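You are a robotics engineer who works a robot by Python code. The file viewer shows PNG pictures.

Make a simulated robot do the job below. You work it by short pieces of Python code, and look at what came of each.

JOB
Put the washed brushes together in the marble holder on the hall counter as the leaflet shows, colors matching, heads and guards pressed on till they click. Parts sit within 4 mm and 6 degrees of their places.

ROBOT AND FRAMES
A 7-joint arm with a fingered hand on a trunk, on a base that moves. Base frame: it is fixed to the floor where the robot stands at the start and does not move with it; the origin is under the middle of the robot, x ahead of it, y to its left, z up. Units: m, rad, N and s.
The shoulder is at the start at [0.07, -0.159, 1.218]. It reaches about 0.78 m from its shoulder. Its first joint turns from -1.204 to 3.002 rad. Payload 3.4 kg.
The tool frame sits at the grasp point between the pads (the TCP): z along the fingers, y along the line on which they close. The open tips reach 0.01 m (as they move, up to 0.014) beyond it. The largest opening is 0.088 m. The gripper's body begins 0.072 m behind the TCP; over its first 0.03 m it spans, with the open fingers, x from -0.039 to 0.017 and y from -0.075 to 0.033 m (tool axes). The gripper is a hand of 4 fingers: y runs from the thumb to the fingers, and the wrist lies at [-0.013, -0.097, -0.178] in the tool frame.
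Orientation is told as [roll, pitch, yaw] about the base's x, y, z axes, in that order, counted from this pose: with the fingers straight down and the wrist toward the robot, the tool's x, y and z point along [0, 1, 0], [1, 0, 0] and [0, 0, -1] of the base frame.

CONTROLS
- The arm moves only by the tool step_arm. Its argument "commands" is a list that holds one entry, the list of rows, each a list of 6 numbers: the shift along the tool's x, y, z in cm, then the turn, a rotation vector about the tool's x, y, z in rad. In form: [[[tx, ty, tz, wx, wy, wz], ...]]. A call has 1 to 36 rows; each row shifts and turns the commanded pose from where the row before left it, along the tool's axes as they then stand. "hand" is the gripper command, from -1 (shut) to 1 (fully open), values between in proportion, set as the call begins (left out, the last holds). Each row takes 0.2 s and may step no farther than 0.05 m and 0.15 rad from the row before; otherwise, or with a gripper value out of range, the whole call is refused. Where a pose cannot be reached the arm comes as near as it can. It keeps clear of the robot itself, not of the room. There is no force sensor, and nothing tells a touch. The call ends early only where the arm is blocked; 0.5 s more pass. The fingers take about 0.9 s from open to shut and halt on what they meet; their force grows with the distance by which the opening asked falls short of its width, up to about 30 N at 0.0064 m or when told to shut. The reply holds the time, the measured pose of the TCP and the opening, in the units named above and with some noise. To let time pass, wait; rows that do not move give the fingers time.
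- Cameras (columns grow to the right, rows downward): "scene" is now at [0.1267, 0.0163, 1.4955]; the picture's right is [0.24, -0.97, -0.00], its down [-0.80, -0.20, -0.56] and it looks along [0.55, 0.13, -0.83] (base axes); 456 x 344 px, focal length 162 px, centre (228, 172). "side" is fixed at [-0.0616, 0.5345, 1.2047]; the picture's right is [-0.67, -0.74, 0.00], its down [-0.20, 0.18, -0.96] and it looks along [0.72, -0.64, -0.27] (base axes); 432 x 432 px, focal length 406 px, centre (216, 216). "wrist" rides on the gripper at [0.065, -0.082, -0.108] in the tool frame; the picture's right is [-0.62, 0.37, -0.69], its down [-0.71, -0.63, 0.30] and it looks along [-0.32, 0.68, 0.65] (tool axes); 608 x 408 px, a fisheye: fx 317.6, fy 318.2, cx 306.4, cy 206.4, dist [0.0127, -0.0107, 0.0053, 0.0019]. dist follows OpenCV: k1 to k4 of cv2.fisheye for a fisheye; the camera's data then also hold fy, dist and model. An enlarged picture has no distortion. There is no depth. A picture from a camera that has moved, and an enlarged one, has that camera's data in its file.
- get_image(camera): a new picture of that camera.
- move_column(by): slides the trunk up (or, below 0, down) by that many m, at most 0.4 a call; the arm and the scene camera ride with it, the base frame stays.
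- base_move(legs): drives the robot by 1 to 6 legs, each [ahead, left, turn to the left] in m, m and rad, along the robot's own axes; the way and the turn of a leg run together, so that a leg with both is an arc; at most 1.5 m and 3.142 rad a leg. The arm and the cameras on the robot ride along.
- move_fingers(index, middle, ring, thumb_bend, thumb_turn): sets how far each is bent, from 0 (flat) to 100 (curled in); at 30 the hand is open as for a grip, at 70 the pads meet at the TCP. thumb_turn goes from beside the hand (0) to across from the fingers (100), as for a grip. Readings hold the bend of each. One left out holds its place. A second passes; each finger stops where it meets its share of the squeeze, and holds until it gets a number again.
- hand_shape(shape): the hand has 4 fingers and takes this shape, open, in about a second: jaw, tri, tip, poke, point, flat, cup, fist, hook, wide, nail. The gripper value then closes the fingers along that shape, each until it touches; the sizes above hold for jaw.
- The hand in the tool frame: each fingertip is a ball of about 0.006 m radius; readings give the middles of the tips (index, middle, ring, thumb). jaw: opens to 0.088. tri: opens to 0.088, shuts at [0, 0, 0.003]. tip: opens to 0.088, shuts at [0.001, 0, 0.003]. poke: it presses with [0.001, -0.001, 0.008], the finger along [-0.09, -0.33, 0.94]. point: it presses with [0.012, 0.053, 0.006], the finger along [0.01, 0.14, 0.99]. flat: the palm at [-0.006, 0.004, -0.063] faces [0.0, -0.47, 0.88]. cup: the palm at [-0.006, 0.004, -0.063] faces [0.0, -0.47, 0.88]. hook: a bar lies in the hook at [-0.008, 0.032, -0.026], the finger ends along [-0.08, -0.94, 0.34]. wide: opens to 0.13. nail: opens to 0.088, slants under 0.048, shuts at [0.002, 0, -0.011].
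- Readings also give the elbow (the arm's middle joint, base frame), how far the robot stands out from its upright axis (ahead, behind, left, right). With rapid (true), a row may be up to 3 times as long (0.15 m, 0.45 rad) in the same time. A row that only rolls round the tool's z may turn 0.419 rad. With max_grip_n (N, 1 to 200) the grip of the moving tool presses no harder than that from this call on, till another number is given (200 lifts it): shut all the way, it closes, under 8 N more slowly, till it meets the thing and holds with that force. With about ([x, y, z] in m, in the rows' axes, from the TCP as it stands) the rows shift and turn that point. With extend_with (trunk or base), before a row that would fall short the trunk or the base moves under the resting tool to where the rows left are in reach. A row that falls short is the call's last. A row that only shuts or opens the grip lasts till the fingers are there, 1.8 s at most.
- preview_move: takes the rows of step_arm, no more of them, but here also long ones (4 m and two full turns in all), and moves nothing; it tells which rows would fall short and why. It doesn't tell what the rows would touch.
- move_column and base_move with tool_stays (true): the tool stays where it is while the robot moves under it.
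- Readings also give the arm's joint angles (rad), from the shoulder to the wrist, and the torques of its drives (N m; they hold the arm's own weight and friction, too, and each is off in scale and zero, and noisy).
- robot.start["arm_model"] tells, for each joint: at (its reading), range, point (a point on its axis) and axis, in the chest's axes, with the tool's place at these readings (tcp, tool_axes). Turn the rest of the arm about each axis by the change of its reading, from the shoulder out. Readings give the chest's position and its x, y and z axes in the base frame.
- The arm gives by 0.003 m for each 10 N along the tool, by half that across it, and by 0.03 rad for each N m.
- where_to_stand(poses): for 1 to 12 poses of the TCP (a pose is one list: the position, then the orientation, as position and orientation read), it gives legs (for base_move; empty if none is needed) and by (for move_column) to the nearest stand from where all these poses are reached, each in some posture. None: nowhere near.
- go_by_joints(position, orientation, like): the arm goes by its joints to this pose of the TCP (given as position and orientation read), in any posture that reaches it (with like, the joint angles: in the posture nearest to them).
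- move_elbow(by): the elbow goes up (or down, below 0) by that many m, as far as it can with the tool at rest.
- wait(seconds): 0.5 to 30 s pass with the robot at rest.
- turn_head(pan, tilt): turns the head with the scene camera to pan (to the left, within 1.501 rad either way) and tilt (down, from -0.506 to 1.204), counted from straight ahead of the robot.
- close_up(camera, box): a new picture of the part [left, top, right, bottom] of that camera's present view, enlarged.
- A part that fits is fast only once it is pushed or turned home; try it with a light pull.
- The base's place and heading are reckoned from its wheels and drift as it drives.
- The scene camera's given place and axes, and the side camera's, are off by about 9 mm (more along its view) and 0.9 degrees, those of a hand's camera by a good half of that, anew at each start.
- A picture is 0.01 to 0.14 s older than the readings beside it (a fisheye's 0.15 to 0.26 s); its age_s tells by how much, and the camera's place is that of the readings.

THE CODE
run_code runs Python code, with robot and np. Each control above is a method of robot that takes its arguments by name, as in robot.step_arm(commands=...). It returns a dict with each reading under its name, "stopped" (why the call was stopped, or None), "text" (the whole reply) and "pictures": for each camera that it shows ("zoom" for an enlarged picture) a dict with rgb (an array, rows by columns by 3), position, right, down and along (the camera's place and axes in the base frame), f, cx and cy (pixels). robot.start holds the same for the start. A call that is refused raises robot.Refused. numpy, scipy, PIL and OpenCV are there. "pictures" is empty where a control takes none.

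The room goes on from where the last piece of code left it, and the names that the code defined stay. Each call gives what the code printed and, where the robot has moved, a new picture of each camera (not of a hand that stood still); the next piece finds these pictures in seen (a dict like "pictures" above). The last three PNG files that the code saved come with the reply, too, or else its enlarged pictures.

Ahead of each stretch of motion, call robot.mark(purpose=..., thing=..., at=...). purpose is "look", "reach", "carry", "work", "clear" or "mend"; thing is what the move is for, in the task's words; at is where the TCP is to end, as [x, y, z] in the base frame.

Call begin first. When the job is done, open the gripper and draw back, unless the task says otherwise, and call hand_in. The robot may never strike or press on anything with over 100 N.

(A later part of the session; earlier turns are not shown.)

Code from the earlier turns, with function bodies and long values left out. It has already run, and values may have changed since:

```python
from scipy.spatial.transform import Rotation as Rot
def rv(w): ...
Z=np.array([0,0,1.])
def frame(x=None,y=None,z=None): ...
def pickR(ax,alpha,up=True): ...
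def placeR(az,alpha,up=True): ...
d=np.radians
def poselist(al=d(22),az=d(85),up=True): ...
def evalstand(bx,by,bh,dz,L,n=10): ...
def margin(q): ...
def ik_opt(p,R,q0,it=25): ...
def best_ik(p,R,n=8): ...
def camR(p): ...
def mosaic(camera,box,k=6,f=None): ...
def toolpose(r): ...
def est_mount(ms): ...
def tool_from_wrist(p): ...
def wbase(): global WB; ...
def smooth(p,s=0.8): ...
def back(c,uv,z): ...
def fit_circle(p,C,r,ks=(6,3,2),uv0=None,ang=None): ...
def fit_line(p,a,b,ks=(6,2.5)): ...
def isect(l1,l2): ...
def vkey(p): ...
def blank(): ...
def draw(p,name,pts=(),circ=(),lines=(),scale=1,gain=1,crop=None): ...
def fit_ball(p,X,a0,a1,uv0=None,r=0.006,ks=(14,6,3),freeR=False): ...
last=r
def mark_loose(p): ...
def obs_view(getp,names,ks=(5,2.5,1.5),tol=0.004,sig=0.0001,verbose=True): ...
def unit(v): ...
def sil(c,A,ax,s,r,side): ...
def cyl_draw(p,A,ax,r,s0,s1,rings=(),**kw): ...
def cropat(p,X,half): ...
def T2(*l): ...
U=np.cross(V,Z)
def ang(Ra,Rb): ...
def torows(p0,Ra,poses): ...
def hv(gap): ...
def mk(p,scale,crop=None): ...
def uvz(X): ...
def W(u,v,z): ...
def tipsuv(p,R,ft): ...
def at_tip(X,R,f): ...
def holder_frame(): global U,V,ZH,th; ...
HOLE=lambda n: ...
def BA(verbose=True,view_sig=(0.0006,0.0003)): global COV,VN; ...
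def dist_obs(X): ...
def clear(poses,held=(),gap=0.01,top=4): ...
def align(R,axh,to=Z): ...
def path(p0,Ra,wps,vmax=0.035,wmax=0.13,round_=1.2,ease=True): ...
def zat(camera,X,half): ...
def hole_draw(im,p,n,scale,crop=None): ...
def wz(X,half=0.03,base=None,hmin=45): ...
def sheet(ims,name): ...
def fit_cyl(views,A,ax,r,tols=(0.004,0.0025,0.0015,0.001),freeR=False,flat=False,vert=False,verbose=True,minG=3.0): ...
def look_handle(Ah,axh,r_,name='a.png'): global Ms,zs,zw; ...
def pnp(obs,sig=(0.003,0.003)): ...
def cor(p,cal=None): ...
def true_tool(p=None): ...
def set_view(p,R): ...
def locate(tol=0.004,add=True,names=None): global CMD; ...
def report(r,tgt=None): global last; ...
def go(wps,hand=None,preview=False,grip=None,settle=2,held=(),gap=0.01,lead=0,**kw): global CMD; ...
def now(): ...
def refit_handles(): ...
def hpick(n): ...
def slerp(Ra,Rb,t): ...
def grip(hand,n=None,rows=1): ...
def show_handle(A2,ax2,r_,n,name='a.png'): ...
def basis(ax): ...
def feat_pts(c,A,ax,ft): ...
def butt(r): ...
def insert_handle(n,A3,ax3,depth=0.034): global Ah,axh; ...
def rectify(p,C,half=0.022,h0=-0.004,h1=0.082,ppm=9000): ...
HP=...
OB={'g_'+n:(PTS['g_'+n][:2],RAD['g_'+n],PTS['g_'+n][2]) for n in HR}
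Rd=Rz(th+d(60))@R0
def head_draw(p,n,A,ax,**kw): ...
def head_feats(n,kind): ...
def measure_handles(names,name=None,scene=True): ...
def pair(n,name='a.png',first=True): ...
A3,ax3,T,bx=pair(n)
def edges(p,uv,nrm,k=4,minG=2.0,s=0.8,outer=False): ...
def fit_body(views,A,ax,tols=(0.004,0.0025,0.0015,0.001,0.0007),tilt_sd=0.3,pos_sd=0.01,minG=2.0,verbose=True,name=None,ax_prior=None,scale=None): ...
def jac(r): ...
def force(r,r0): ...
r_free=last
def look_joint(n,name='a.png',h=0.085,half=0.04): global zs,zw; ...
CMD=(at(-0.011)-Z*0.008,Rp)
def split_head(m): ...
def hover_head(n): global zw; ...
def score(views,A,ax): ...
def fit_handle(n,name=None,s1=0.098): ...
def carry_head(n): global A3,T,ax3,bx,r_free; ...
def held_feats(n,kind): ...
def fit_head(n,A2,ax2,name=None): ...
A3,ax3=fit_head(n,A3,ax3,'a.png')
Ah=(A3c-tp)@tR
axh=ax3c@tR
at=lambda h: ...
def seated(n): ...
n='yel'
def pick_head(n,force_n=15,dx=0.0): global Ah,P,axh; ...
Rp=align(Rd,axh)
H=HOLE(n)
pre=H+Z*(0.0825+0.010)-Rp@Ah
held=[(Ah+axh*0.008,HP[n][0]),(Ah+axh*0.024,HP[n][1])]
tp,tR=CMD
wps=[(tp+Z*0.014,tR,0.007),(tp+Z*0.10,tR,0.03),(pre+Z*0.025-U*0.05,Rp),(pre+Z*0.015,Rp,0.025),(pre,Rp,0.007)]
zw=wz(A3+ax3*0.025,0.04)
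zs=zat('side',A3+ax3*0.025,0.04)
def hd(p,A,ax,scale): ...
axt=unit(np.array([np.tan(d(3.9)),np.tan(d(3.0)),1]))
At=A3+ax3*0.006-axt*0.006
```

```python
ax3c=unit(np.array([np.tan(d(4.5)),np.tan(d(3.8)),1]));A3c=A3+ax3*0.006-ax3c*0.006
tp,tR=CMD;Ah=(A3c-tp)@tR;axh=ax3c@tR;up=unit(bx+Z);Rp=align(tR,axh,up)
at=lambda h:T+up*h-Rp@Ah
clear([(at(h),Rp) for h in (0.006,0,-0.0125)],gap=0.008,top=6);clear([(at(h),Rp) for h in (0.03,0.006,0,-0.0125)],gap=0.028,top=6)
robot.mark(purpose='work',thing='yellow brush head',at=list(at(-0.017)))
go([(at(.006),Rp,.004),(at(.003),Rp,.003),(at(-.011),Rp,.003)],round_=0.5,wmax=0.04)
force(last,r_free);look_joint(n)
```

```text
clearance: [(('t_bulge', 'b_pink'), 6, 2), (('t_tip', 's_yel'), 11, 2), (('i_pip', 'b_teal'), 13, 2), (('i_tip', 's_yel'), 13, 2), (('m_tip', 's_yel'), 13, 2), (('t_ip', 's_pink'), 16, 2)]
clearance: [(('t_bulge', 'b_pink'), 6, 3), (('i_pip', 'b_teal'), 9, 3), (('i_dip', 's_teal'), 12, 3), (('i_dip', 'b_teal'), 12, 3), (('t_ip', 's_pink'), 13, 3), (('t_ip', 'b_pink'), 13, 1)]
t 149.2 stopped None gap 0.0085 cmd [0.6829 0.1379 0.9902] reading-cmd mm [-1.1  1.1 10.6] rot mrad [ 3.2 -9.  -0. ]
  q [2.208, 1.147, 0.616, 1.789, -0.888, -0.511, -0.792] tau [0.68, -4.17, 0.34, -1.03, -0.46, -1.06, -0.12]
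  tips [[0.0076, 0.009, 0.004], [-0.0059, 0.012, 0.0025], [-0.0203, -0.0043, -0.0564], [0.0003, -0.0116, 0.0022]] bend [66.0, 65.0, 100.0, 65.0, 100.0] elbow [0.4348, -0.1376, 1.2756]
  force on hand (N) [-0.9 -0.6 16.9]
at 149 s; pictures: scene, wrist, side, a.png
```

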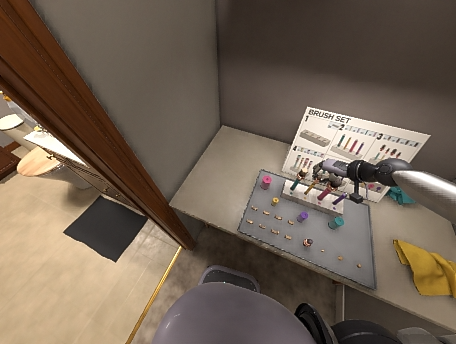

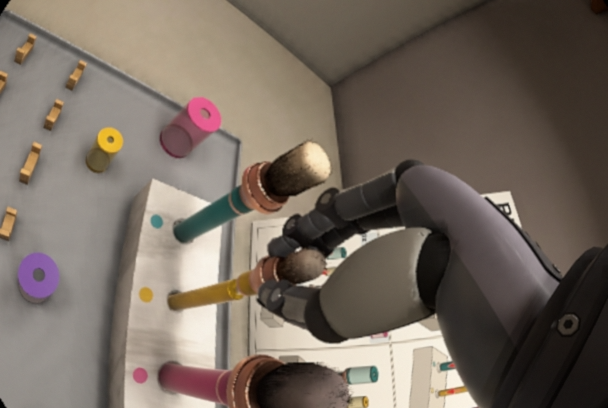

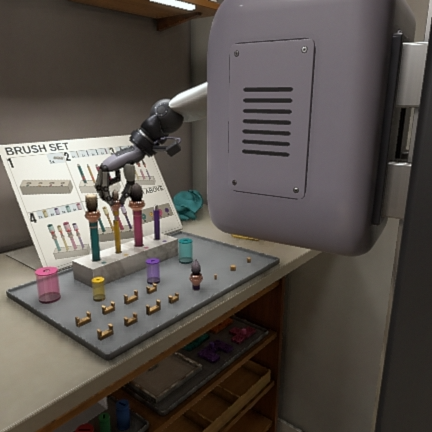

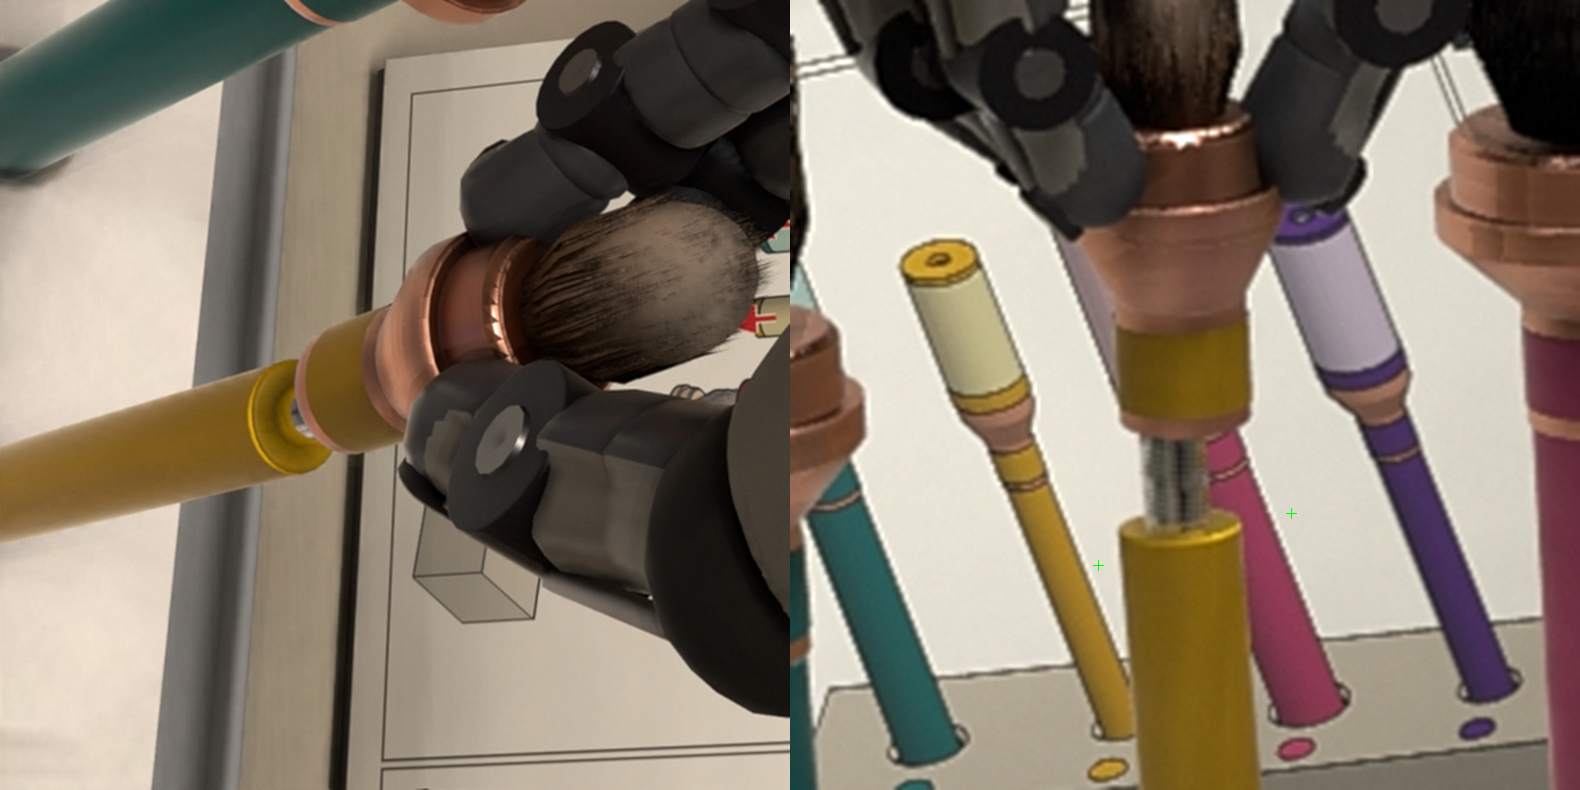

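```python
CMD0=CMD;locate(add=False);tpl,tRl=CMD;CMD=CMD0
print('true - cmd',np.round((tpl-CMD[0])*1e3,1),np.round(Rot.from_matrix(tRl@CMD[1].T).as_rotvec()*1e3,1))
B,bx2=fit_handle(n,'b.png');T2_=B+bx2*0.1155
A4=tpl+tRl@Ah;ax4=tRl@axh
print('pin top',np.round((T2_-HOLE(n))*1e3,1),np.degrees(bx2[:2]),'pred head foot - pin',np.round((A4-T2_)*1e3,1),np.degrees(ax4[:2]))
zw=wz(A4+ax4*0.01,0.03);zs=zat('side',A4+ax4*0.02,0.04)
fs=[('sil',np.linspace(0.002,0.009,8),HP[n][0]),('ring',0,HP[n][0]-0.0002,0,60,10)]
fw=[('ring',0.0015,HP[n][0],0,60,14),('ring',0.0001,HP[n][0]-0.0002,0,60,14),('sil',np.linspace(0.002,0.008,6),HP[n][0])]
A5,ax5=fit_body([(zs,fs),(zw,fw)],A4,ax4,tols=(0.0015,0.0008,0.0005),tilt_sd=0.01)
print('fit head foot - pin',np.round((A5-T2_)*1e3,1),np.degrees(ax5[:2]))
sheet([hd(zw,A5,ax5,1.5),hd(zs,A5,ax5,900/zs['rgb'].shape[0])],'a.png')
```

```text
pnp rot mrad [1.1 0.2 0. ] shift mm [-0.36  1.97  0.33] sd [1.9 1.9 2.  0.4 0.4 1.2] rms 0.06
  located with ['g_pur'] tool moved mm [-0.4  2.1  0.4] vs reading [  0.7   1.  -10.2]
true - cmd [-0.4  2.1  0.4] [1.1 0.2 0. ]
body [0.6824 0.1392 0.8529] [0.0227 0.0032 0.9997] sd [0.21 0.11 0.08 2.69 1.6 ] res mm [('sid', 'sil', 40, 0.14), ('sid', 'ring', 10, 0.12), ('wri', 'sil', 40, 0.14)]
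pin top [ 1.8  0.8 83. ] [1.29851369 0.18392362] pred head foot - pin [ -1.8   1.  -10.6] [-0.00403778 -0.08428499]
body [0.6839 0.1405 0.9567] [-0.0067 -0.0045  1.    ] sd [0.09 0.07 0.09 9.47 9.1 ] res mm [('sid', 'sil', 2, 0.41), ('sid', 'ring', 10, 0.06), ('wri', 'ring', 12, 0.06), ('wri', 'ring', 9, 0.29), ('wri', 'sil', 11, 0.09)]
fit head foot - pin [ -1.1   0.9 -11.7] [-0.38587153 -0.2551176 ]
at 149 s; pictures: b.png, a.png
```

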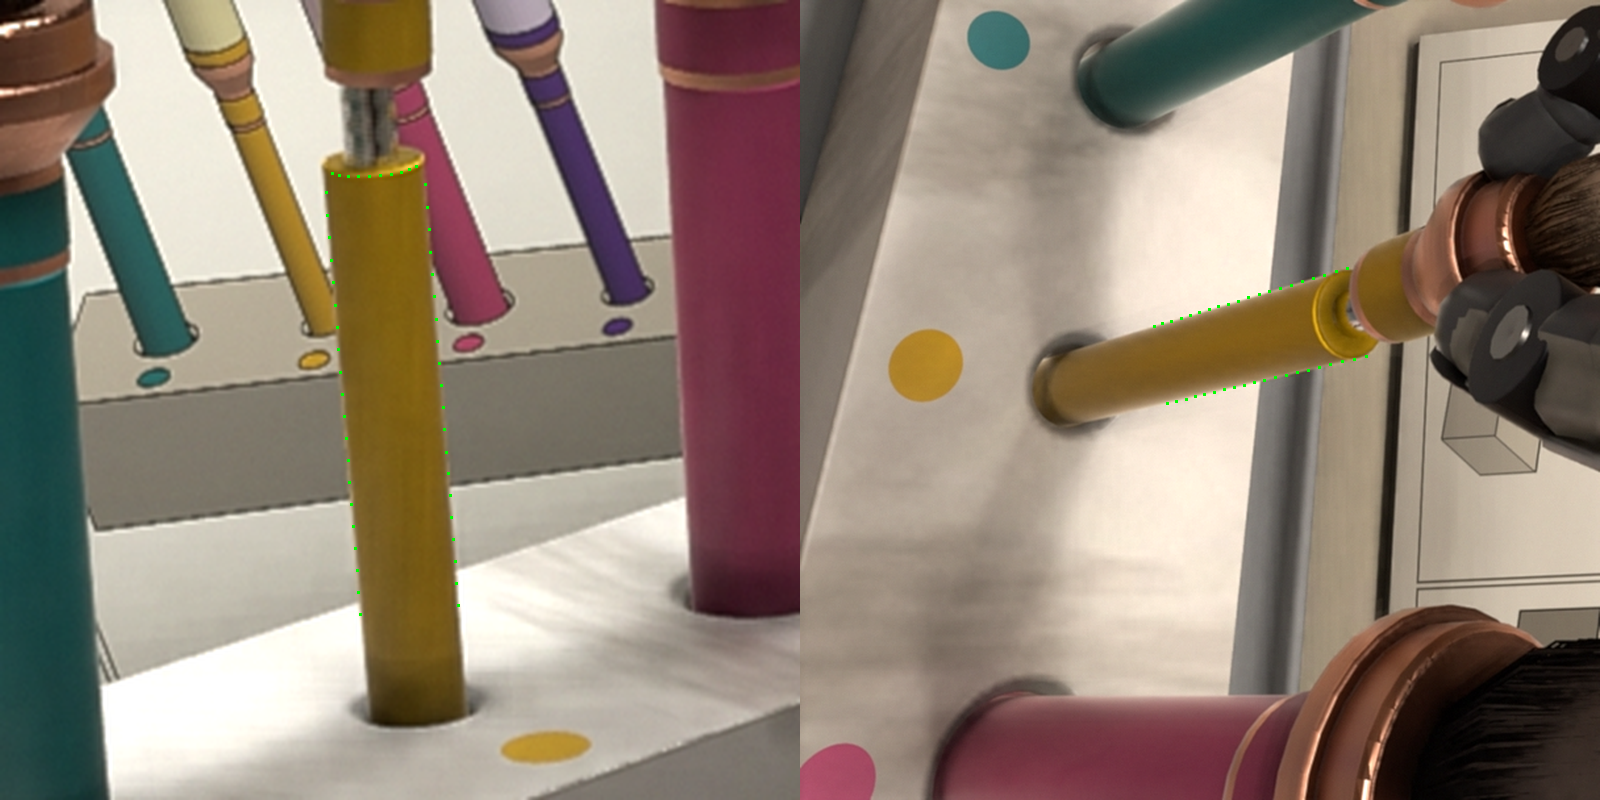

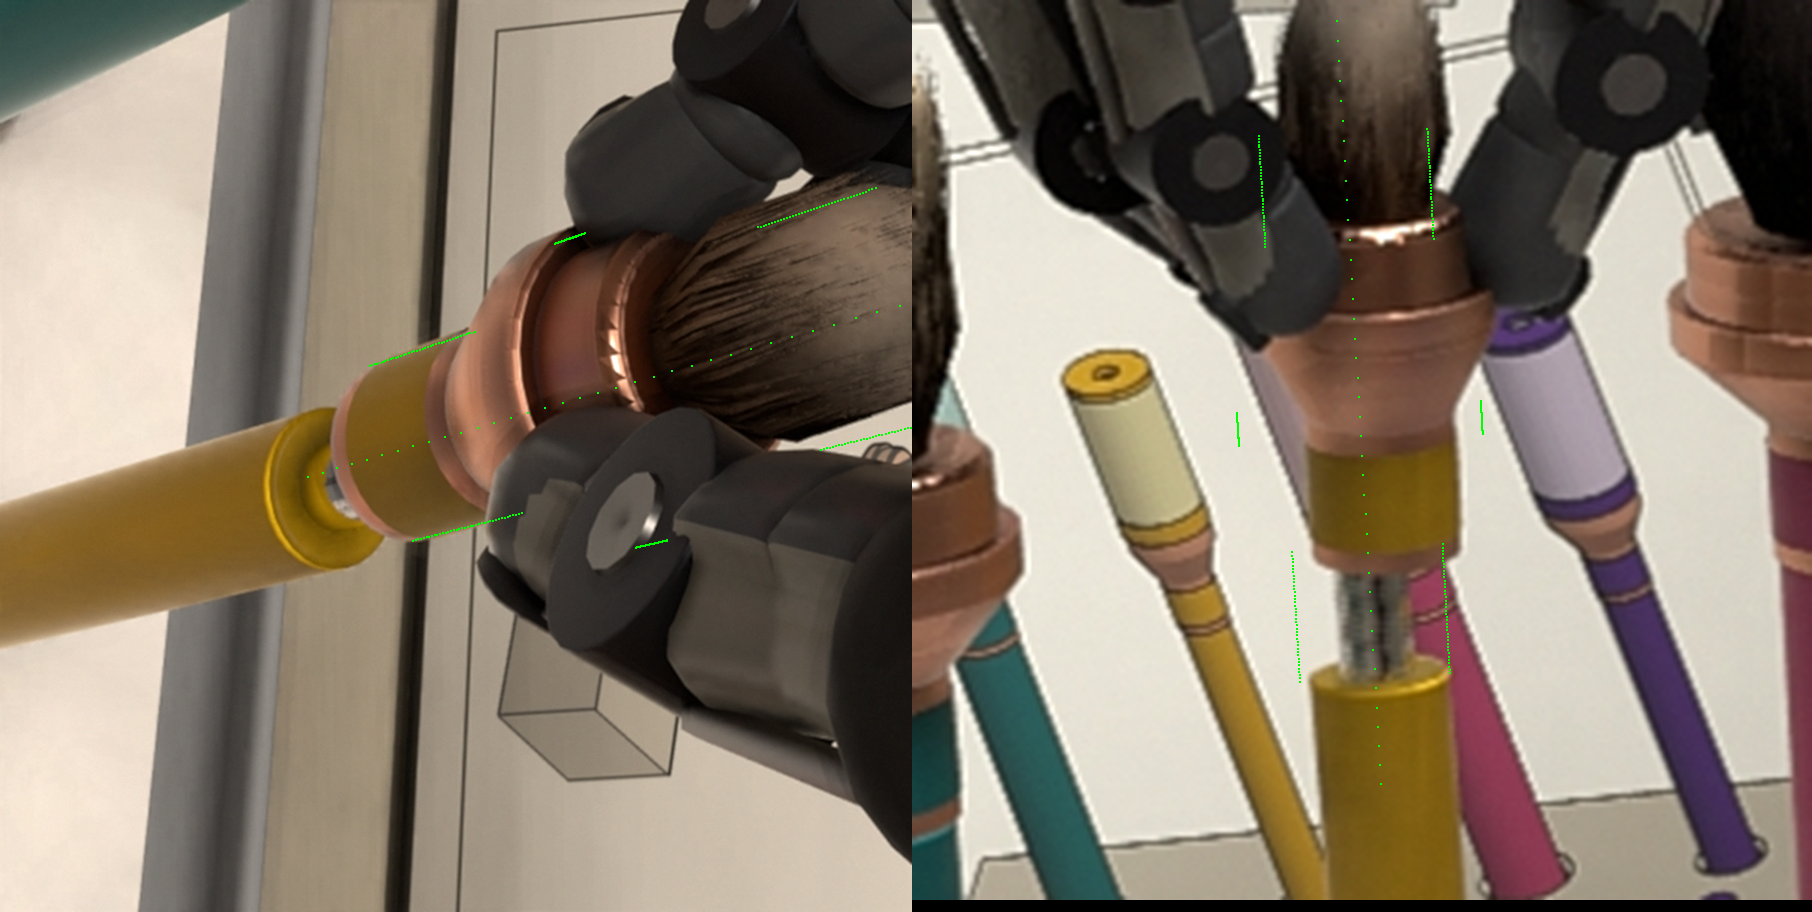

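```python
CMD=(CMD0[0]+np.array([-0.001,0.001,0.0092]),rv(np.array([0.003,-0.009,0]))@CMD0[1]);locate(add=False);locate(add=False);tpl,tRl=CMD;CMD=CMD0
print('true - cmd',np.round((tpl-CMD[0])*1e3,1),np.round(Rot.from_matrix(tRl@CMD[1].T).as_rotvec()*1e3,1))
B,bx2=fit_handle(n,'b.png');T2_=B+bx2*0.1155
A4=tpl+tRl@Ah;ax4=tRl@axh
print('pin top',np.round((T2_-HOLE(n))*1e3,1),np.degrees(bx2[:2]),'pred head foot - pin',np.round((A4-T2_)*1e3,1),np.degrees(ax4[:2]))
zw=wz(A4+ax4*0.015,0.035);zs=zat('side',A4+ax4*0.02,0.04)
A5,ax5=fit_body([(zs,fs),(zw,fw)],A4,ax4,tols=(0.0015,0.0008,0.0005),tilt_sd=0.01)
print('fit head foot - pin',np.round((A5-T2_)*1e3,1),np.degrees(ax5[:2]))
sheet([hd(zw,A5,ax5,1.5),hd(zs,A5,ax5,900/zs['rgb'].shape[0])],'a.png')
```

```text
pnp rot mrad [-0.8 -0.7 -0.2] shift mm [-0.45 -0.37  0.78] sd [1.  1.5 0.4 0.3 0.2 0.2] rms 0.68
  located with ['dot_teal', 'dot_yel', 'dot_pink', 'g_pink', 'g_yel', 'g_pur', 'hold_FL'] tool moved mm [-0.4 -0.5  0.8] vs reading [-0.2 -0.6 -0.6]
pnp rot mrad [ 0.1 -0.3 -0.1] shift mm [-0.09  0.01 -0.07] sd [1.  1.5 0.4 0.3 0.2 0.2] rms 0.7
  located with ['dot_teal', 'dot_yel', 'dot_pink', 'g_pink', 'g_yel', 'g_pur', 'hold_FL'] tool moved mm [-0.1  0.  -0. ] vs reading [-0.3 -0.6 -0.6]
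true - cmd [-1.4  0.5 10. ] [  2.2 -10.   -0.2]
body [0.6837 0.1385 0.8527] [0.0201 0.0043 0.9998] sd [0.2  0.11 0.1  2.66 1.56] res mm [('sid', 'sil', 40, 0.13), ('sid', 'ring', 10, 0.23), ('wri', 'sil', 40, 0.1)]
pin top [ 2.8  0.3 82.8] [1.15079941 0.24506075] pred head foot - pin [-3.4  0.  -0.8] [-0.58950041 -0.1476628 ]
body [0.683  0.1389 0.9679] [-0.0153  0.0015  0.9999] sd [0.07 0.06 0.07 8.96 8.47] res mm [('sid', 'sil', 14, 0.06), ('sid', 'ring', 10, 0.13), ('wri', 'ring', 14, 0.12), ('wri', 'ring', 12, 0.24), ('wri', 'sil', 12, 0.08)]
fit head foot - pin [-3.  -0.1 -0.2] [-0.87525403  0.08535004]
at 149 s; pictures: b.png, a.png
```

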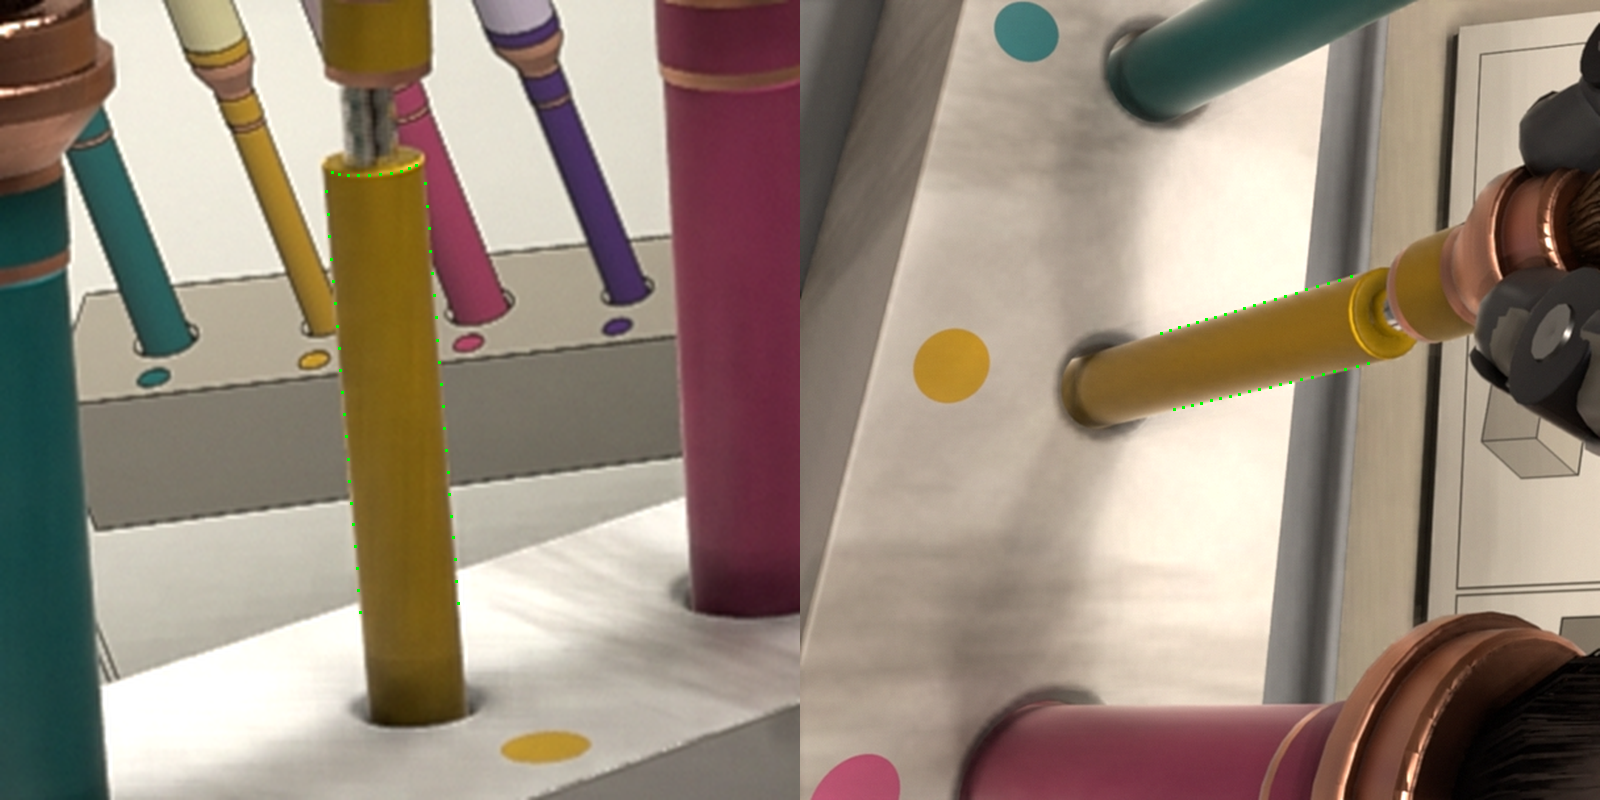

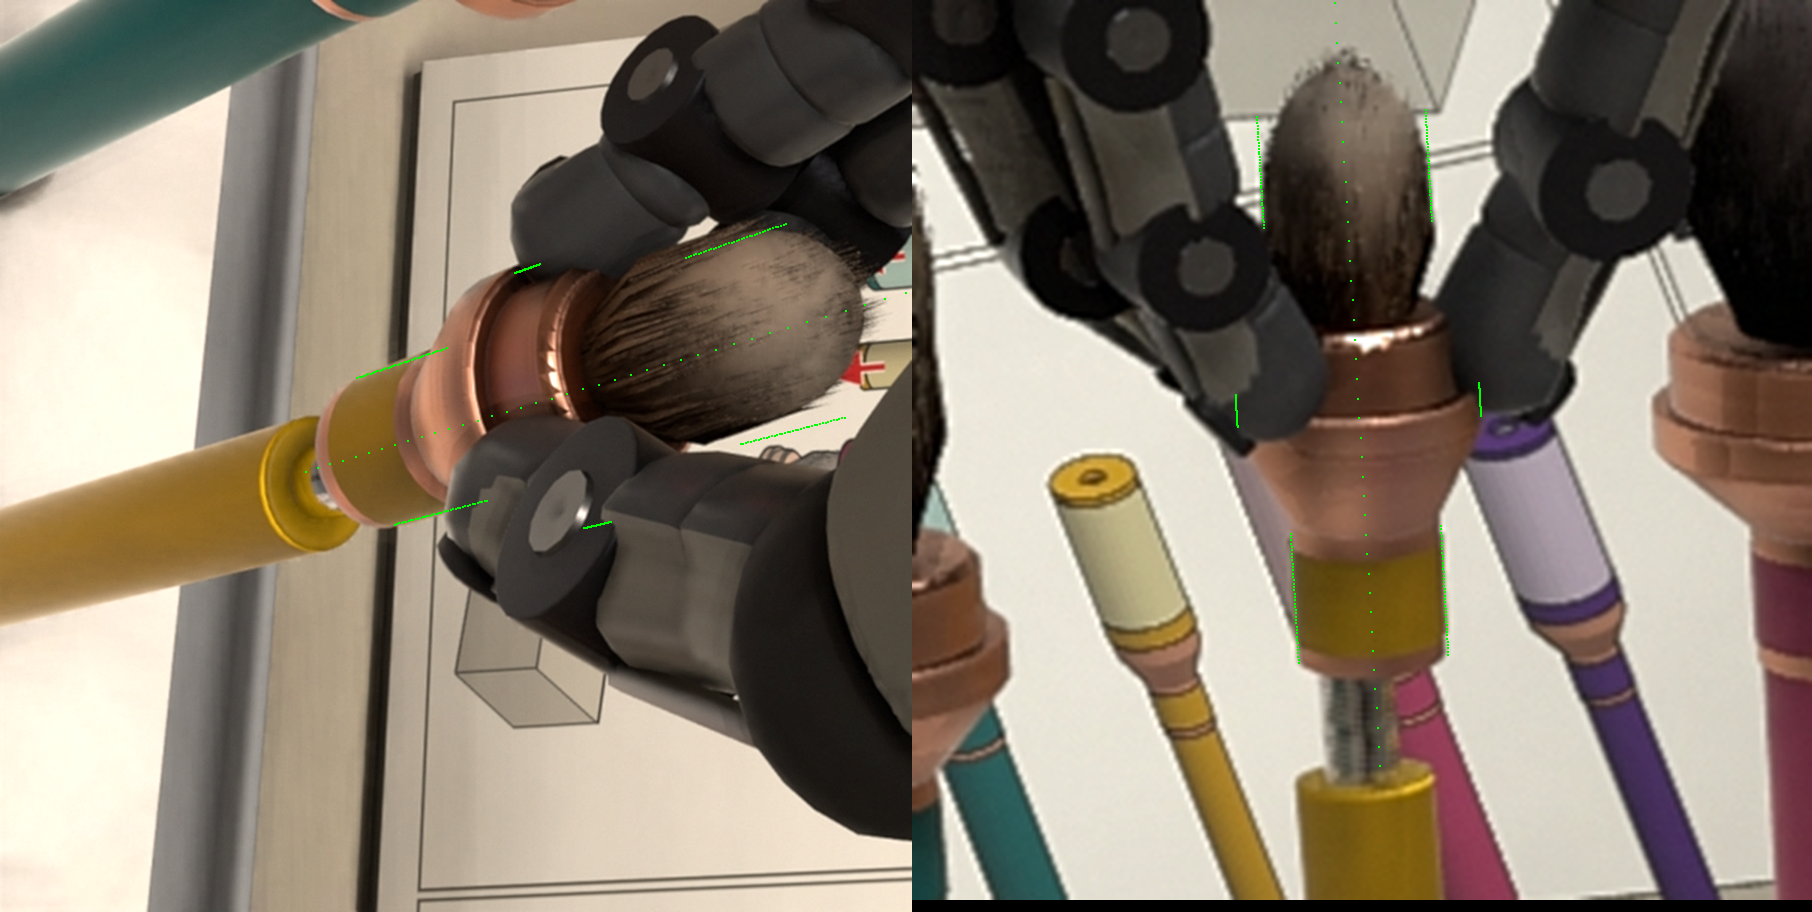

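```python
tgt=at(0.0025)+np.array([0.0018,0,0])
robot.mark(purpose='mend',thing='yellow brush head',at=list(tgt))
go([(at(0.000),Rp,0.005),(tgt,Rp,0.002)],round_=0.3)
force(last,r_free)
def meas_head(name='a.png'):
    global B,bx,T,A5,ax5,zw,zs
    locate(add=False);tpl,tRl=CMD
    B,bx=fit_handle(n,'b.png');T=B+bx*0.1155
    A4=tpl+tRl@Ah;ax4=tRl@axh
    print('pin top',np.round((T-HOLE(n))*1e3,1),np.degrees(bx[:2]),'pred head foot - pin',np.round((A4-T)*1e3,1),np.degrees(ax4[:2]))
    zw=wz(A4+ax4*0.015,0.035);zs=zat('side',A4+ax4*0.02,0.04)
    fs=[('sil',np.linspace(0.002,0.009,8),HP[n][0]),('ring',0,HP[n][0]-0.0002,0,60,10)]
    fw=[('ring',0.0015,HP[n][0],0,60,14),('ring',0.0001,HP[n][0]-0.0002,0,60,14),('sil',np.linspace(0.002,0.008,6),HP[n][0])]
    A5,ax5=fit_body([(zs,fs),(zw,fw)],A4,ax4,tols=(0.0015,0.0008,0.0005),tilt_sd=0.01)
    print('fit head foot - pin',np.round((A5-T)*1e3,1),np.degrees(ax5[:2]))
    sheet([hd(zw,A5,ax5,1.5),hd(zs,A5,ax5,900/zs['rgb'].shape[0])],name)
meas_head()
```

```text
t 150.9 stopped None gap 0.0071 cmd [0.6847 0.1379 1.0037] reading-cmd mm [-0.6 -1.2  1.6] rot mrad [-6.5  3.1  0.2]
  q [2.231, 1.143, 0.607, 1.789, -0.89, -0.536, -0.778] tau [8.5, -4.39, 6.52, -1.34, 0.24, 0.26, 0.04]
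  tips [[0.0081, 0.0092, 0.0041], [-0.0084, 0.0109, 0.0037], [-0.0203, -0.0043, -0.0564], [0.0027, -0.0124, 0.0029]] bend [65.0, 66.0, 100.0, 67.0, 100.0] elbow [0.4304, -0.1393, 1.2814]
  force on hand (N) [-0.5 -1.   0.6]
pnp rot mrad [-3.3  1.1  0.3] shift mm [-1.41 -0.31  0.37] sd [1.  1.4 0.4 0.3 0.2 0.2] rms 0.66
  located with ['dot_teal', 'dot_yel', 'dot_pink', 'g_pink', 'g_yel', 'g_pur', 'hold_FL', 'hold_BL'] tool moved mm [-1.5 -0.6  0.1] vs reading [-0.9  0.6 -1.5]
body [0.6831 0.1387 0.8527] [ 0.0018 -0.0033  1.    ] sd [0.19 0.11 0.08 2.56 1.51] res mm [('sid', 'sil', 40, 0.15), ('sid', 'ring', 10, 0.11), ('wri', 'sil', 40, 0.1)]
pin top [ 0.2 -0.4 82.8] [ 0.10246307 -0.18817016] pred head foot - pin [ 0.5 -0.6  2.7] [0.04594253 0.17191851]
body [0.6844 0.1387 0.9698] [-0.0129 -0.0059  0.9999] sd [0.08 0.06 0.08 9.18 9.05] res mm [('sid', 'sil', 14, 0.1), ('sid', 'ring', 9, 0.13), ('wri', 'ring', 7, 0.39), ('wri', 'ring', 9, 0.33), ('wri', 'sil', 8, 0.09)]
fit head foot - pin [1.1 0.3 1.6] [-0.73911048 -0.33659659]
at 151 s; pictures: scene, wrist, side, b.png, a.png
```

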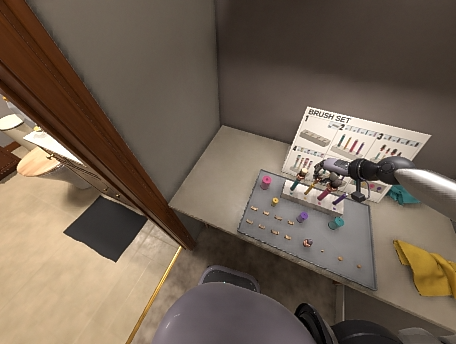

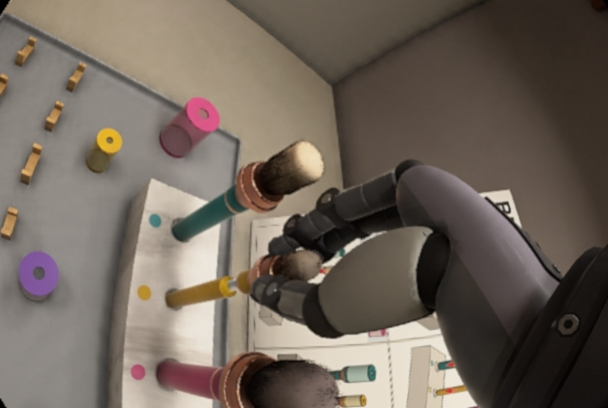

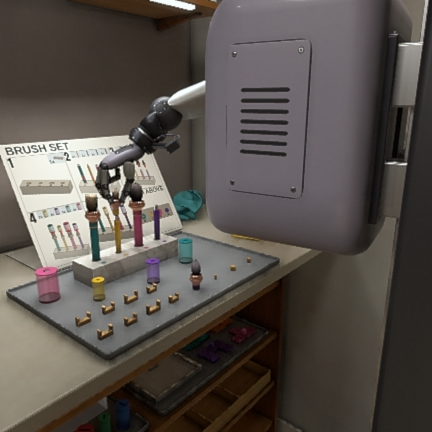

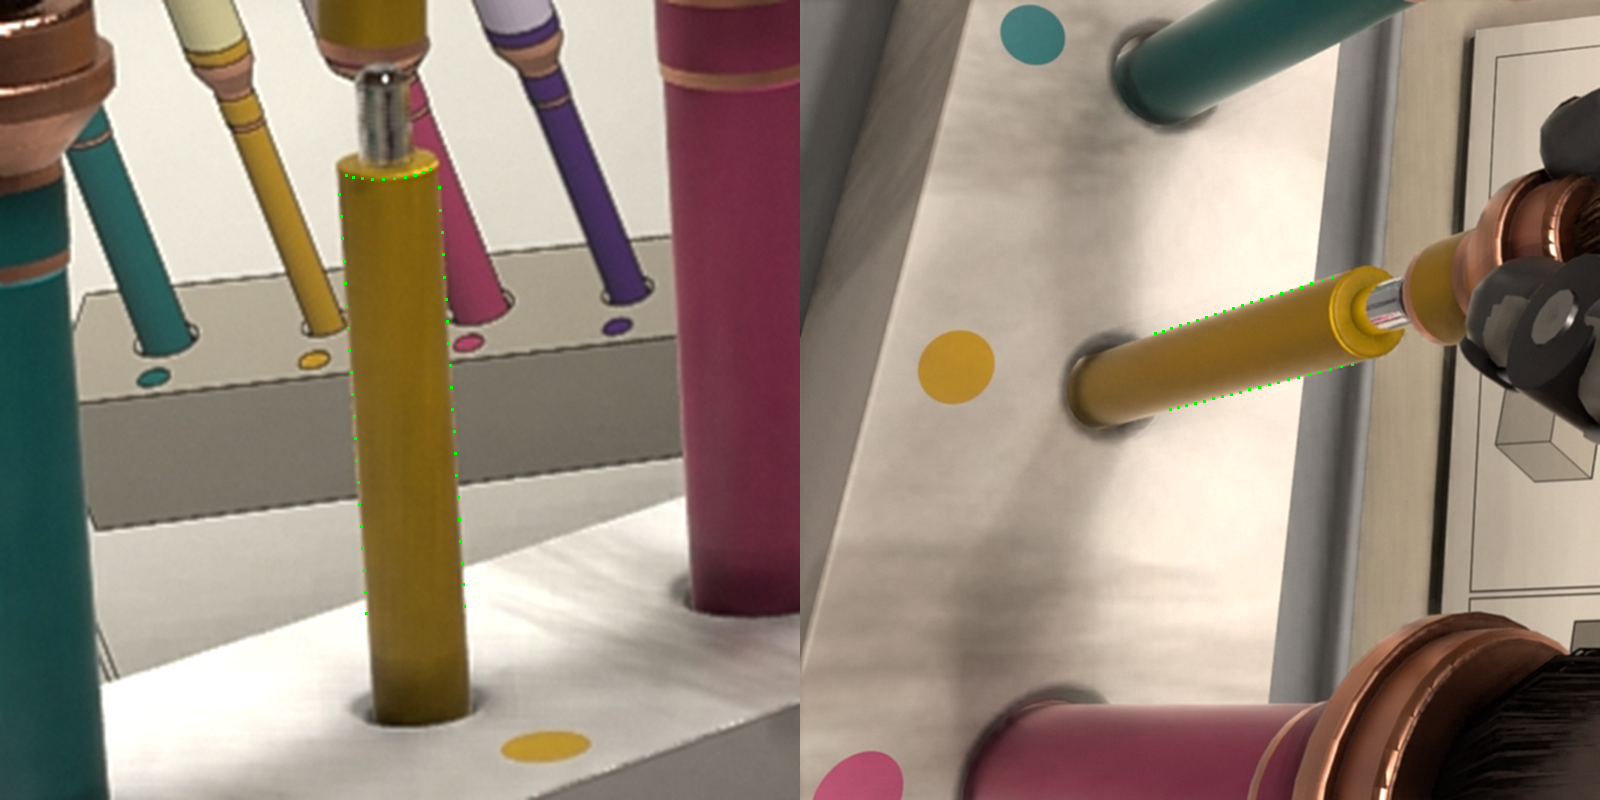

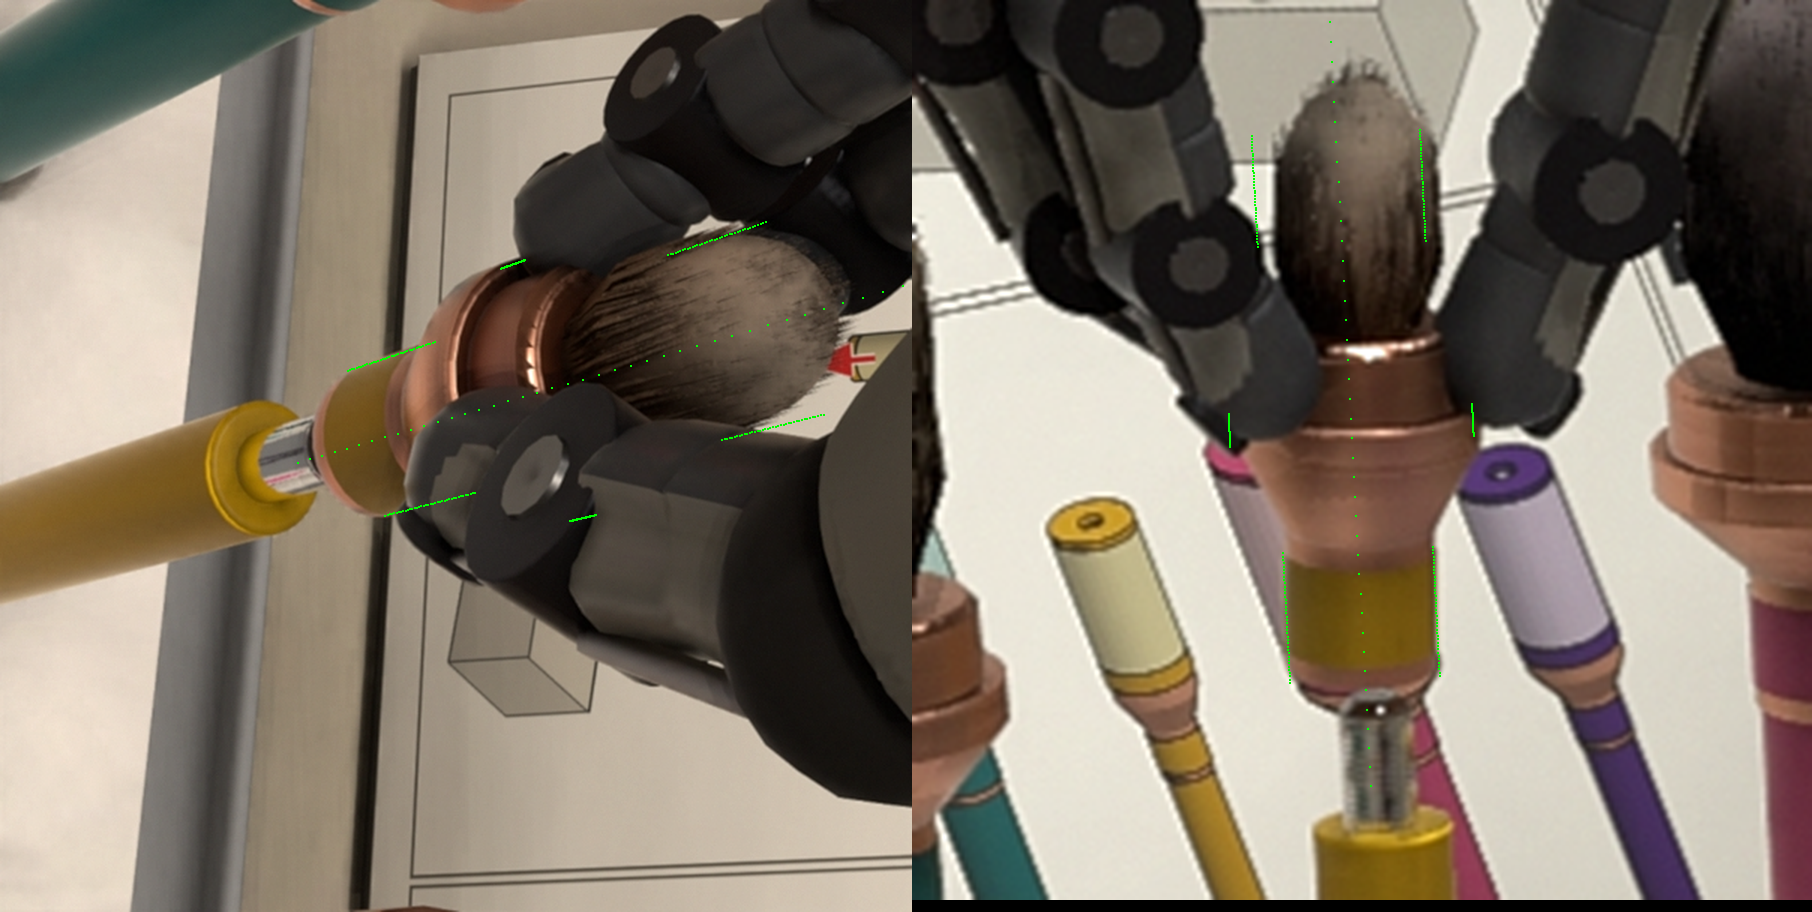

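```python
def fit_head2(n,A2,ax2,name='a.png',rng=(-8,-4,0,4,8),rng2=(-4,0,4),fw_extra=True):
    rb,rr,rs,rbr,ht=HP[n]
    zs_=zat('side',A2+ax2*0.025,0.04);zw_=wz(A2+ax2*0.022,0.036)
    fs=[('sil',np.linspace(0.002,0.009,8),rb),('ring',0.0015,rb,0,60,10),('ring',0.0108,rb,0,70,10),('sil',np.linspace(0.042,0.047,6),rbr-0.0001)]
    fw=[('ring',0.0015,rb,-20,50,12),('ring',0.0001,rb-0.0002,-10,60,14),('sil',np.linspace(0.003,0.007,4),rb,(-1,)),('cap',[(0.0218,rr-0.0002),(0.0245,rr-0.0001)],-1,25,80)]
    views=[(zs_,fs),(zw_,fw)];tR=CMD[1];G=A2+ax2*0.01;res_=[]
    for a in rng:
        for b in rng2:
            ax_=unit(ax2+tR[:,0]*np.tan(d(a))+tR[:,1]*np.tan(d(b)))
            try: A_,ax_=fit_body(views,G-ax_*0.01,ax_,tols=(0.0016,0.0008,0.0005),tilt_sd=0.1,verbose=False)
            except Exception as e: continue
            res_.append((score(views,A_,ax_),A_,ax_))
    res_.sort(key=lambda x:-x[0]);print([(round(float(s),1),np.round(np.degrees(a[:2]),1).tolist()) for s,_,a in res_[:8]])
    A_,ax_=fit_body(views,res_[0][1],res_[0][2],tols=(0.0005,0.0004),tilt_sd=0.1)
    show_head(A_,ax_,name,zw_,zs_);return A_,ax_
def show_head(A,ax,name='a.png',zw_=None,zs_=None):
    rb,rr,rs,rbr,ht=HP[n]
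    if zw_ is None: zs_=zat('side',A+ax*0.025,0.04);zw_=wz(A+ax*0.022,0.036)
    ims=[]
    for p in (zw_,zs_):
        c=cor(p);L=[(A-ax*0.01,A+ax*(ht+0.003))]
        for s0,s1,r_ in [(0,0.011,rb),(0.04,0.05,rbr)]:
            L+=[tuple(sil(c,A,ax,np.array([s0,s1]),r_,sd)[0]) for sd in (1,-1)]
        ims.append(draw(p,None,scale=900/p['rgb'].shape[0],gain=1.4,circ=[(A,rb,ax),(A+ax*0.0108,rb,ax),(A+ax*0.025,rr,ax)],lines=L,pts=[T,A+ax*ht]))
    sheet(ims,name)
A6,ax6=fit_head2(n,A5,ax5);print(np.round((A6-T)*1e3,1),np.degrees(ax6[:2]))
```

```text
[(43.7, [-5.4, -0.2]), (41.7, [-0.1, -3.1]), (41.6, [-0.0, -3.2]), (41.6, [0.0, -3.2]), (41.4, [0.2, -3.3]), (40.4, [2.4, 1.2]), (40.4, [2.4, 1.2]), (40.3, [2.5, 1.1])]
body [0.6845 0.1387 0.9713] [-0.0849 -0.0081  0.9964] sd [0.06 0.05 0.05 2.96 2.58] res mm [('sid', 'sil', 15, 0.05), ('sid', 'ring', 10, 0.14), ('sid', 'ring', 9, 0.15), ('sid', 'sil', 12, 0.05), ('wri', 'ring', 12, 0.07), ('wri', 'ring', 5, 0.2), ('wri', 'sil', 4, 0.06), ('wri', 'cap', 12, 0.16)]
[1.2 0.3 3.1] [-4.86471151 -0.46413675]
at 151 s; pictures: a.png
```

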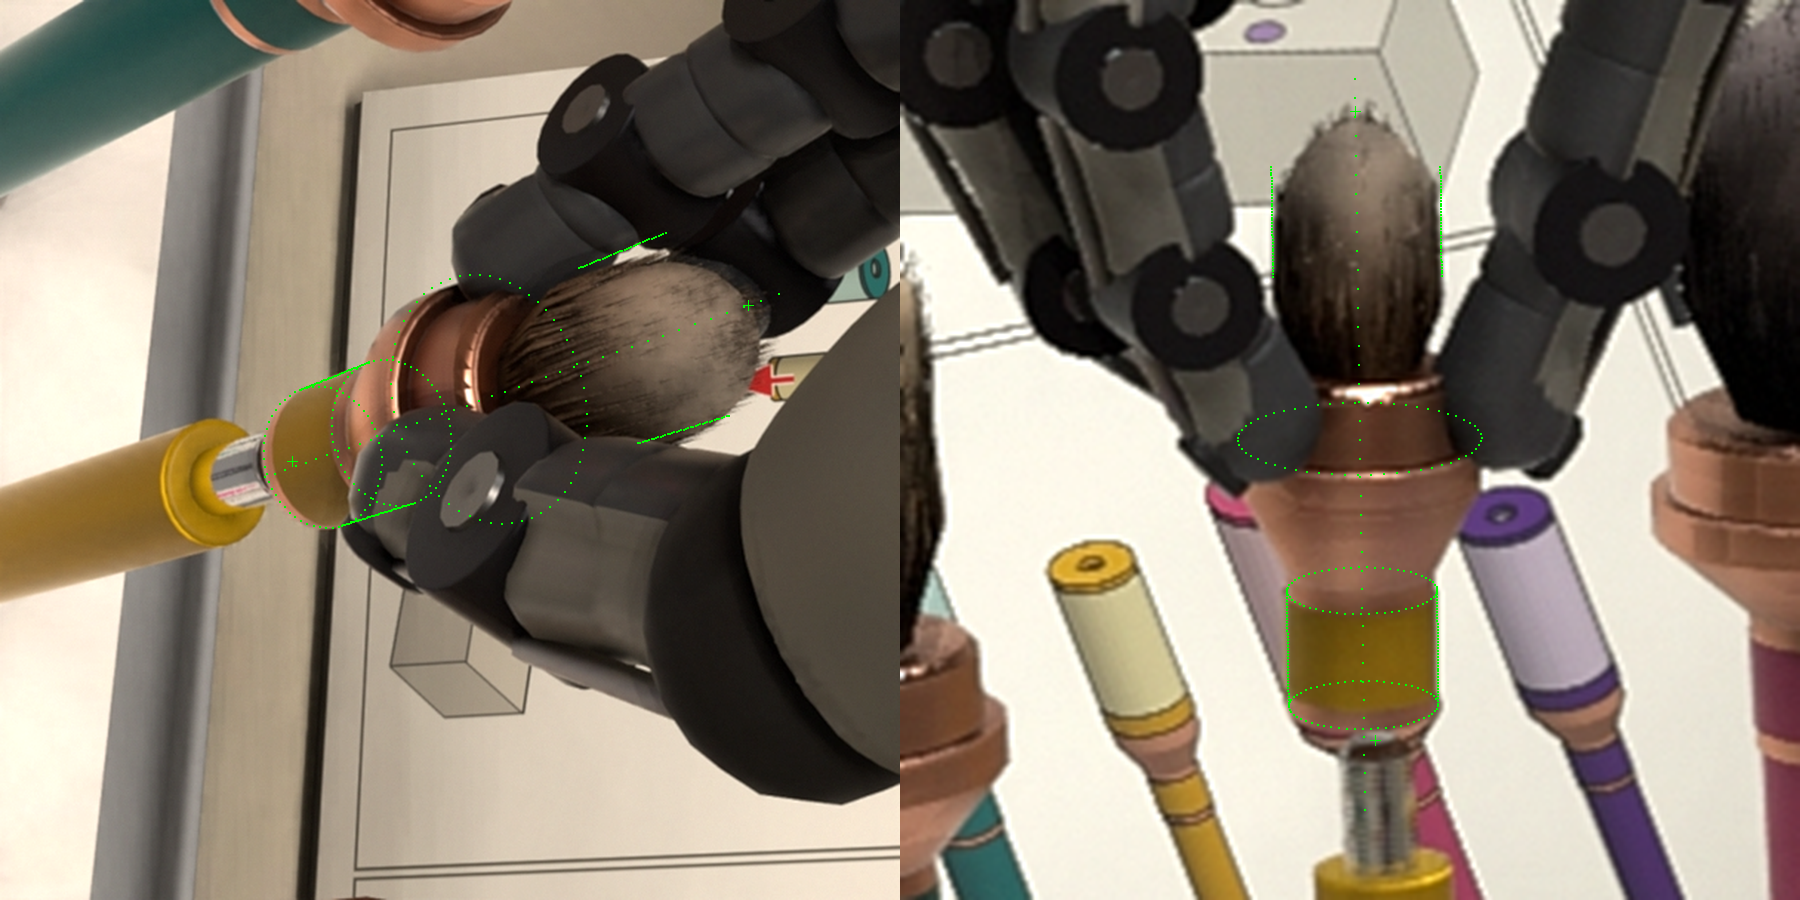

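```python
ax3c=unit(np.array([np.tan(d(-3.3)),np.tan(d(-1.3)),1]));A3c=A6+ax6*0.006-ax3c*0.006
tp,tR=CMD;Ah=(A3c-tp)@tR;axh=ax3c@tR;up=unit(bx+Z);Rp=align(tR,axh,up)
at=lambda h:T+up*h-Rp@Ah
robot.mark(purpose='mend',thing='yellow brush head',at=list(at(0.001)))
go([(at(.001),Rp,.001)],wmax=0.03)
force(last,r_free)
locate(add=False);tpl,tRl=CMD;B,bx=fit_handle(n,'b.png');T=B+bx*0.1155
A4=tpl+tRl@Ah;ax4=tRl@axh;print('pred',np.round((A4-T)*1e3,1),np.degrees(ax4[:2]))
A6,ax6=fit_head2(n,A4,ax4,rng=(-2,0,2),rng2=(-2,0,2));print(np.round((A6-T)*1e3,1),np.degrees(ax6[:2]))
```

```text
t 152.2 stopped None gap 0.0071 cmd [0.6841 0.1376 1.0017] reading-cmd mm [1.6 0.4 2.1] rot mrad [ 0.8 -3.3 -0.5]
  q [2.204, 1.105, 0.627, 1.74, -0.841, -0.592, -0.78] tau [8.09, -5.05, 6.6, -1.74, 0.31, 0.14, 0.03]
  tips [[0.0081, 0.0092, 0.0041], [-0.0068, 0.0121, 0.0031], [-0.0203, -0.0043, -0.0564], [0.0, -0.0114, 0.0037]] bend [65.0, 65.0, 100.0, 67.0, 100.0] elbow [0.4399, -0.1273, 1.2816]
  force on hand (N) [ 0.1 -0.4  0. ]
pnp rot mrad [ 0.9 -2.  -0.1] shift mm [ 0.42 -0.04  0.37] sd [1.  1.6 0.4 0.4 0.2 0.2] rms 0.7
  located with ['dot_teal', 'dot_yel', 'dot_pink', 'g_pink', 'g_yel', 'g_pur', 'hold_FL'] tool moved mm [0.6 0.  0.6] vs reading [-0.9 -0.3 -1.5]
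body [0.6832 0.1386 0.8526] [ 1.9e-03 -9.0e-04  1.0e+00] sd [0.19 0.11 0.07 2.45 1.49] res mm [('sid', 'sil', 39, 0.16), ('sid', 'ring', 10, 0.05), ('wri', 'sil', 40, 0.09)]
pred [ 0.6 -0.1  1.7] [-0.06204116 -0.14611768]
[(43.1, [-0.3, 1.3]), (43.0, [-0.4, 1.3]), (43.0, [-0.4, 1.3]), (42.9, [-0.5, 1.4]), (42.7, [-0.6, 1.4]), (42.6, [-0.7, 1.5]), (38.6, [-1.3, -0.6]), (38.3, [-1.8, -1.5])]
body [0.6844 0.1381 0.9695] [-0.0045  0.0219  0.9997] sd [0.06 0.05 0.05 2.9  2.56] res mm [('sid', 'sil', 15, 0.04), ('sid', 'ring', 10, 0.14), ('sid', 'ring', 9, 0.14), ('sid', 'sil', 12, 0.11), ('wri', 'ring', 12, 0.13), ('wri', 'ring', 12, 0.27), ('wri', 'sil', 4, 0.05), ('wri', 'cap', 12, 0.17)]
[ 0.9 -0.4  1.4] [-0.25660343  1.25618727]
at 152 s; pictures: scene, wrist, side, b.png, a.png
```

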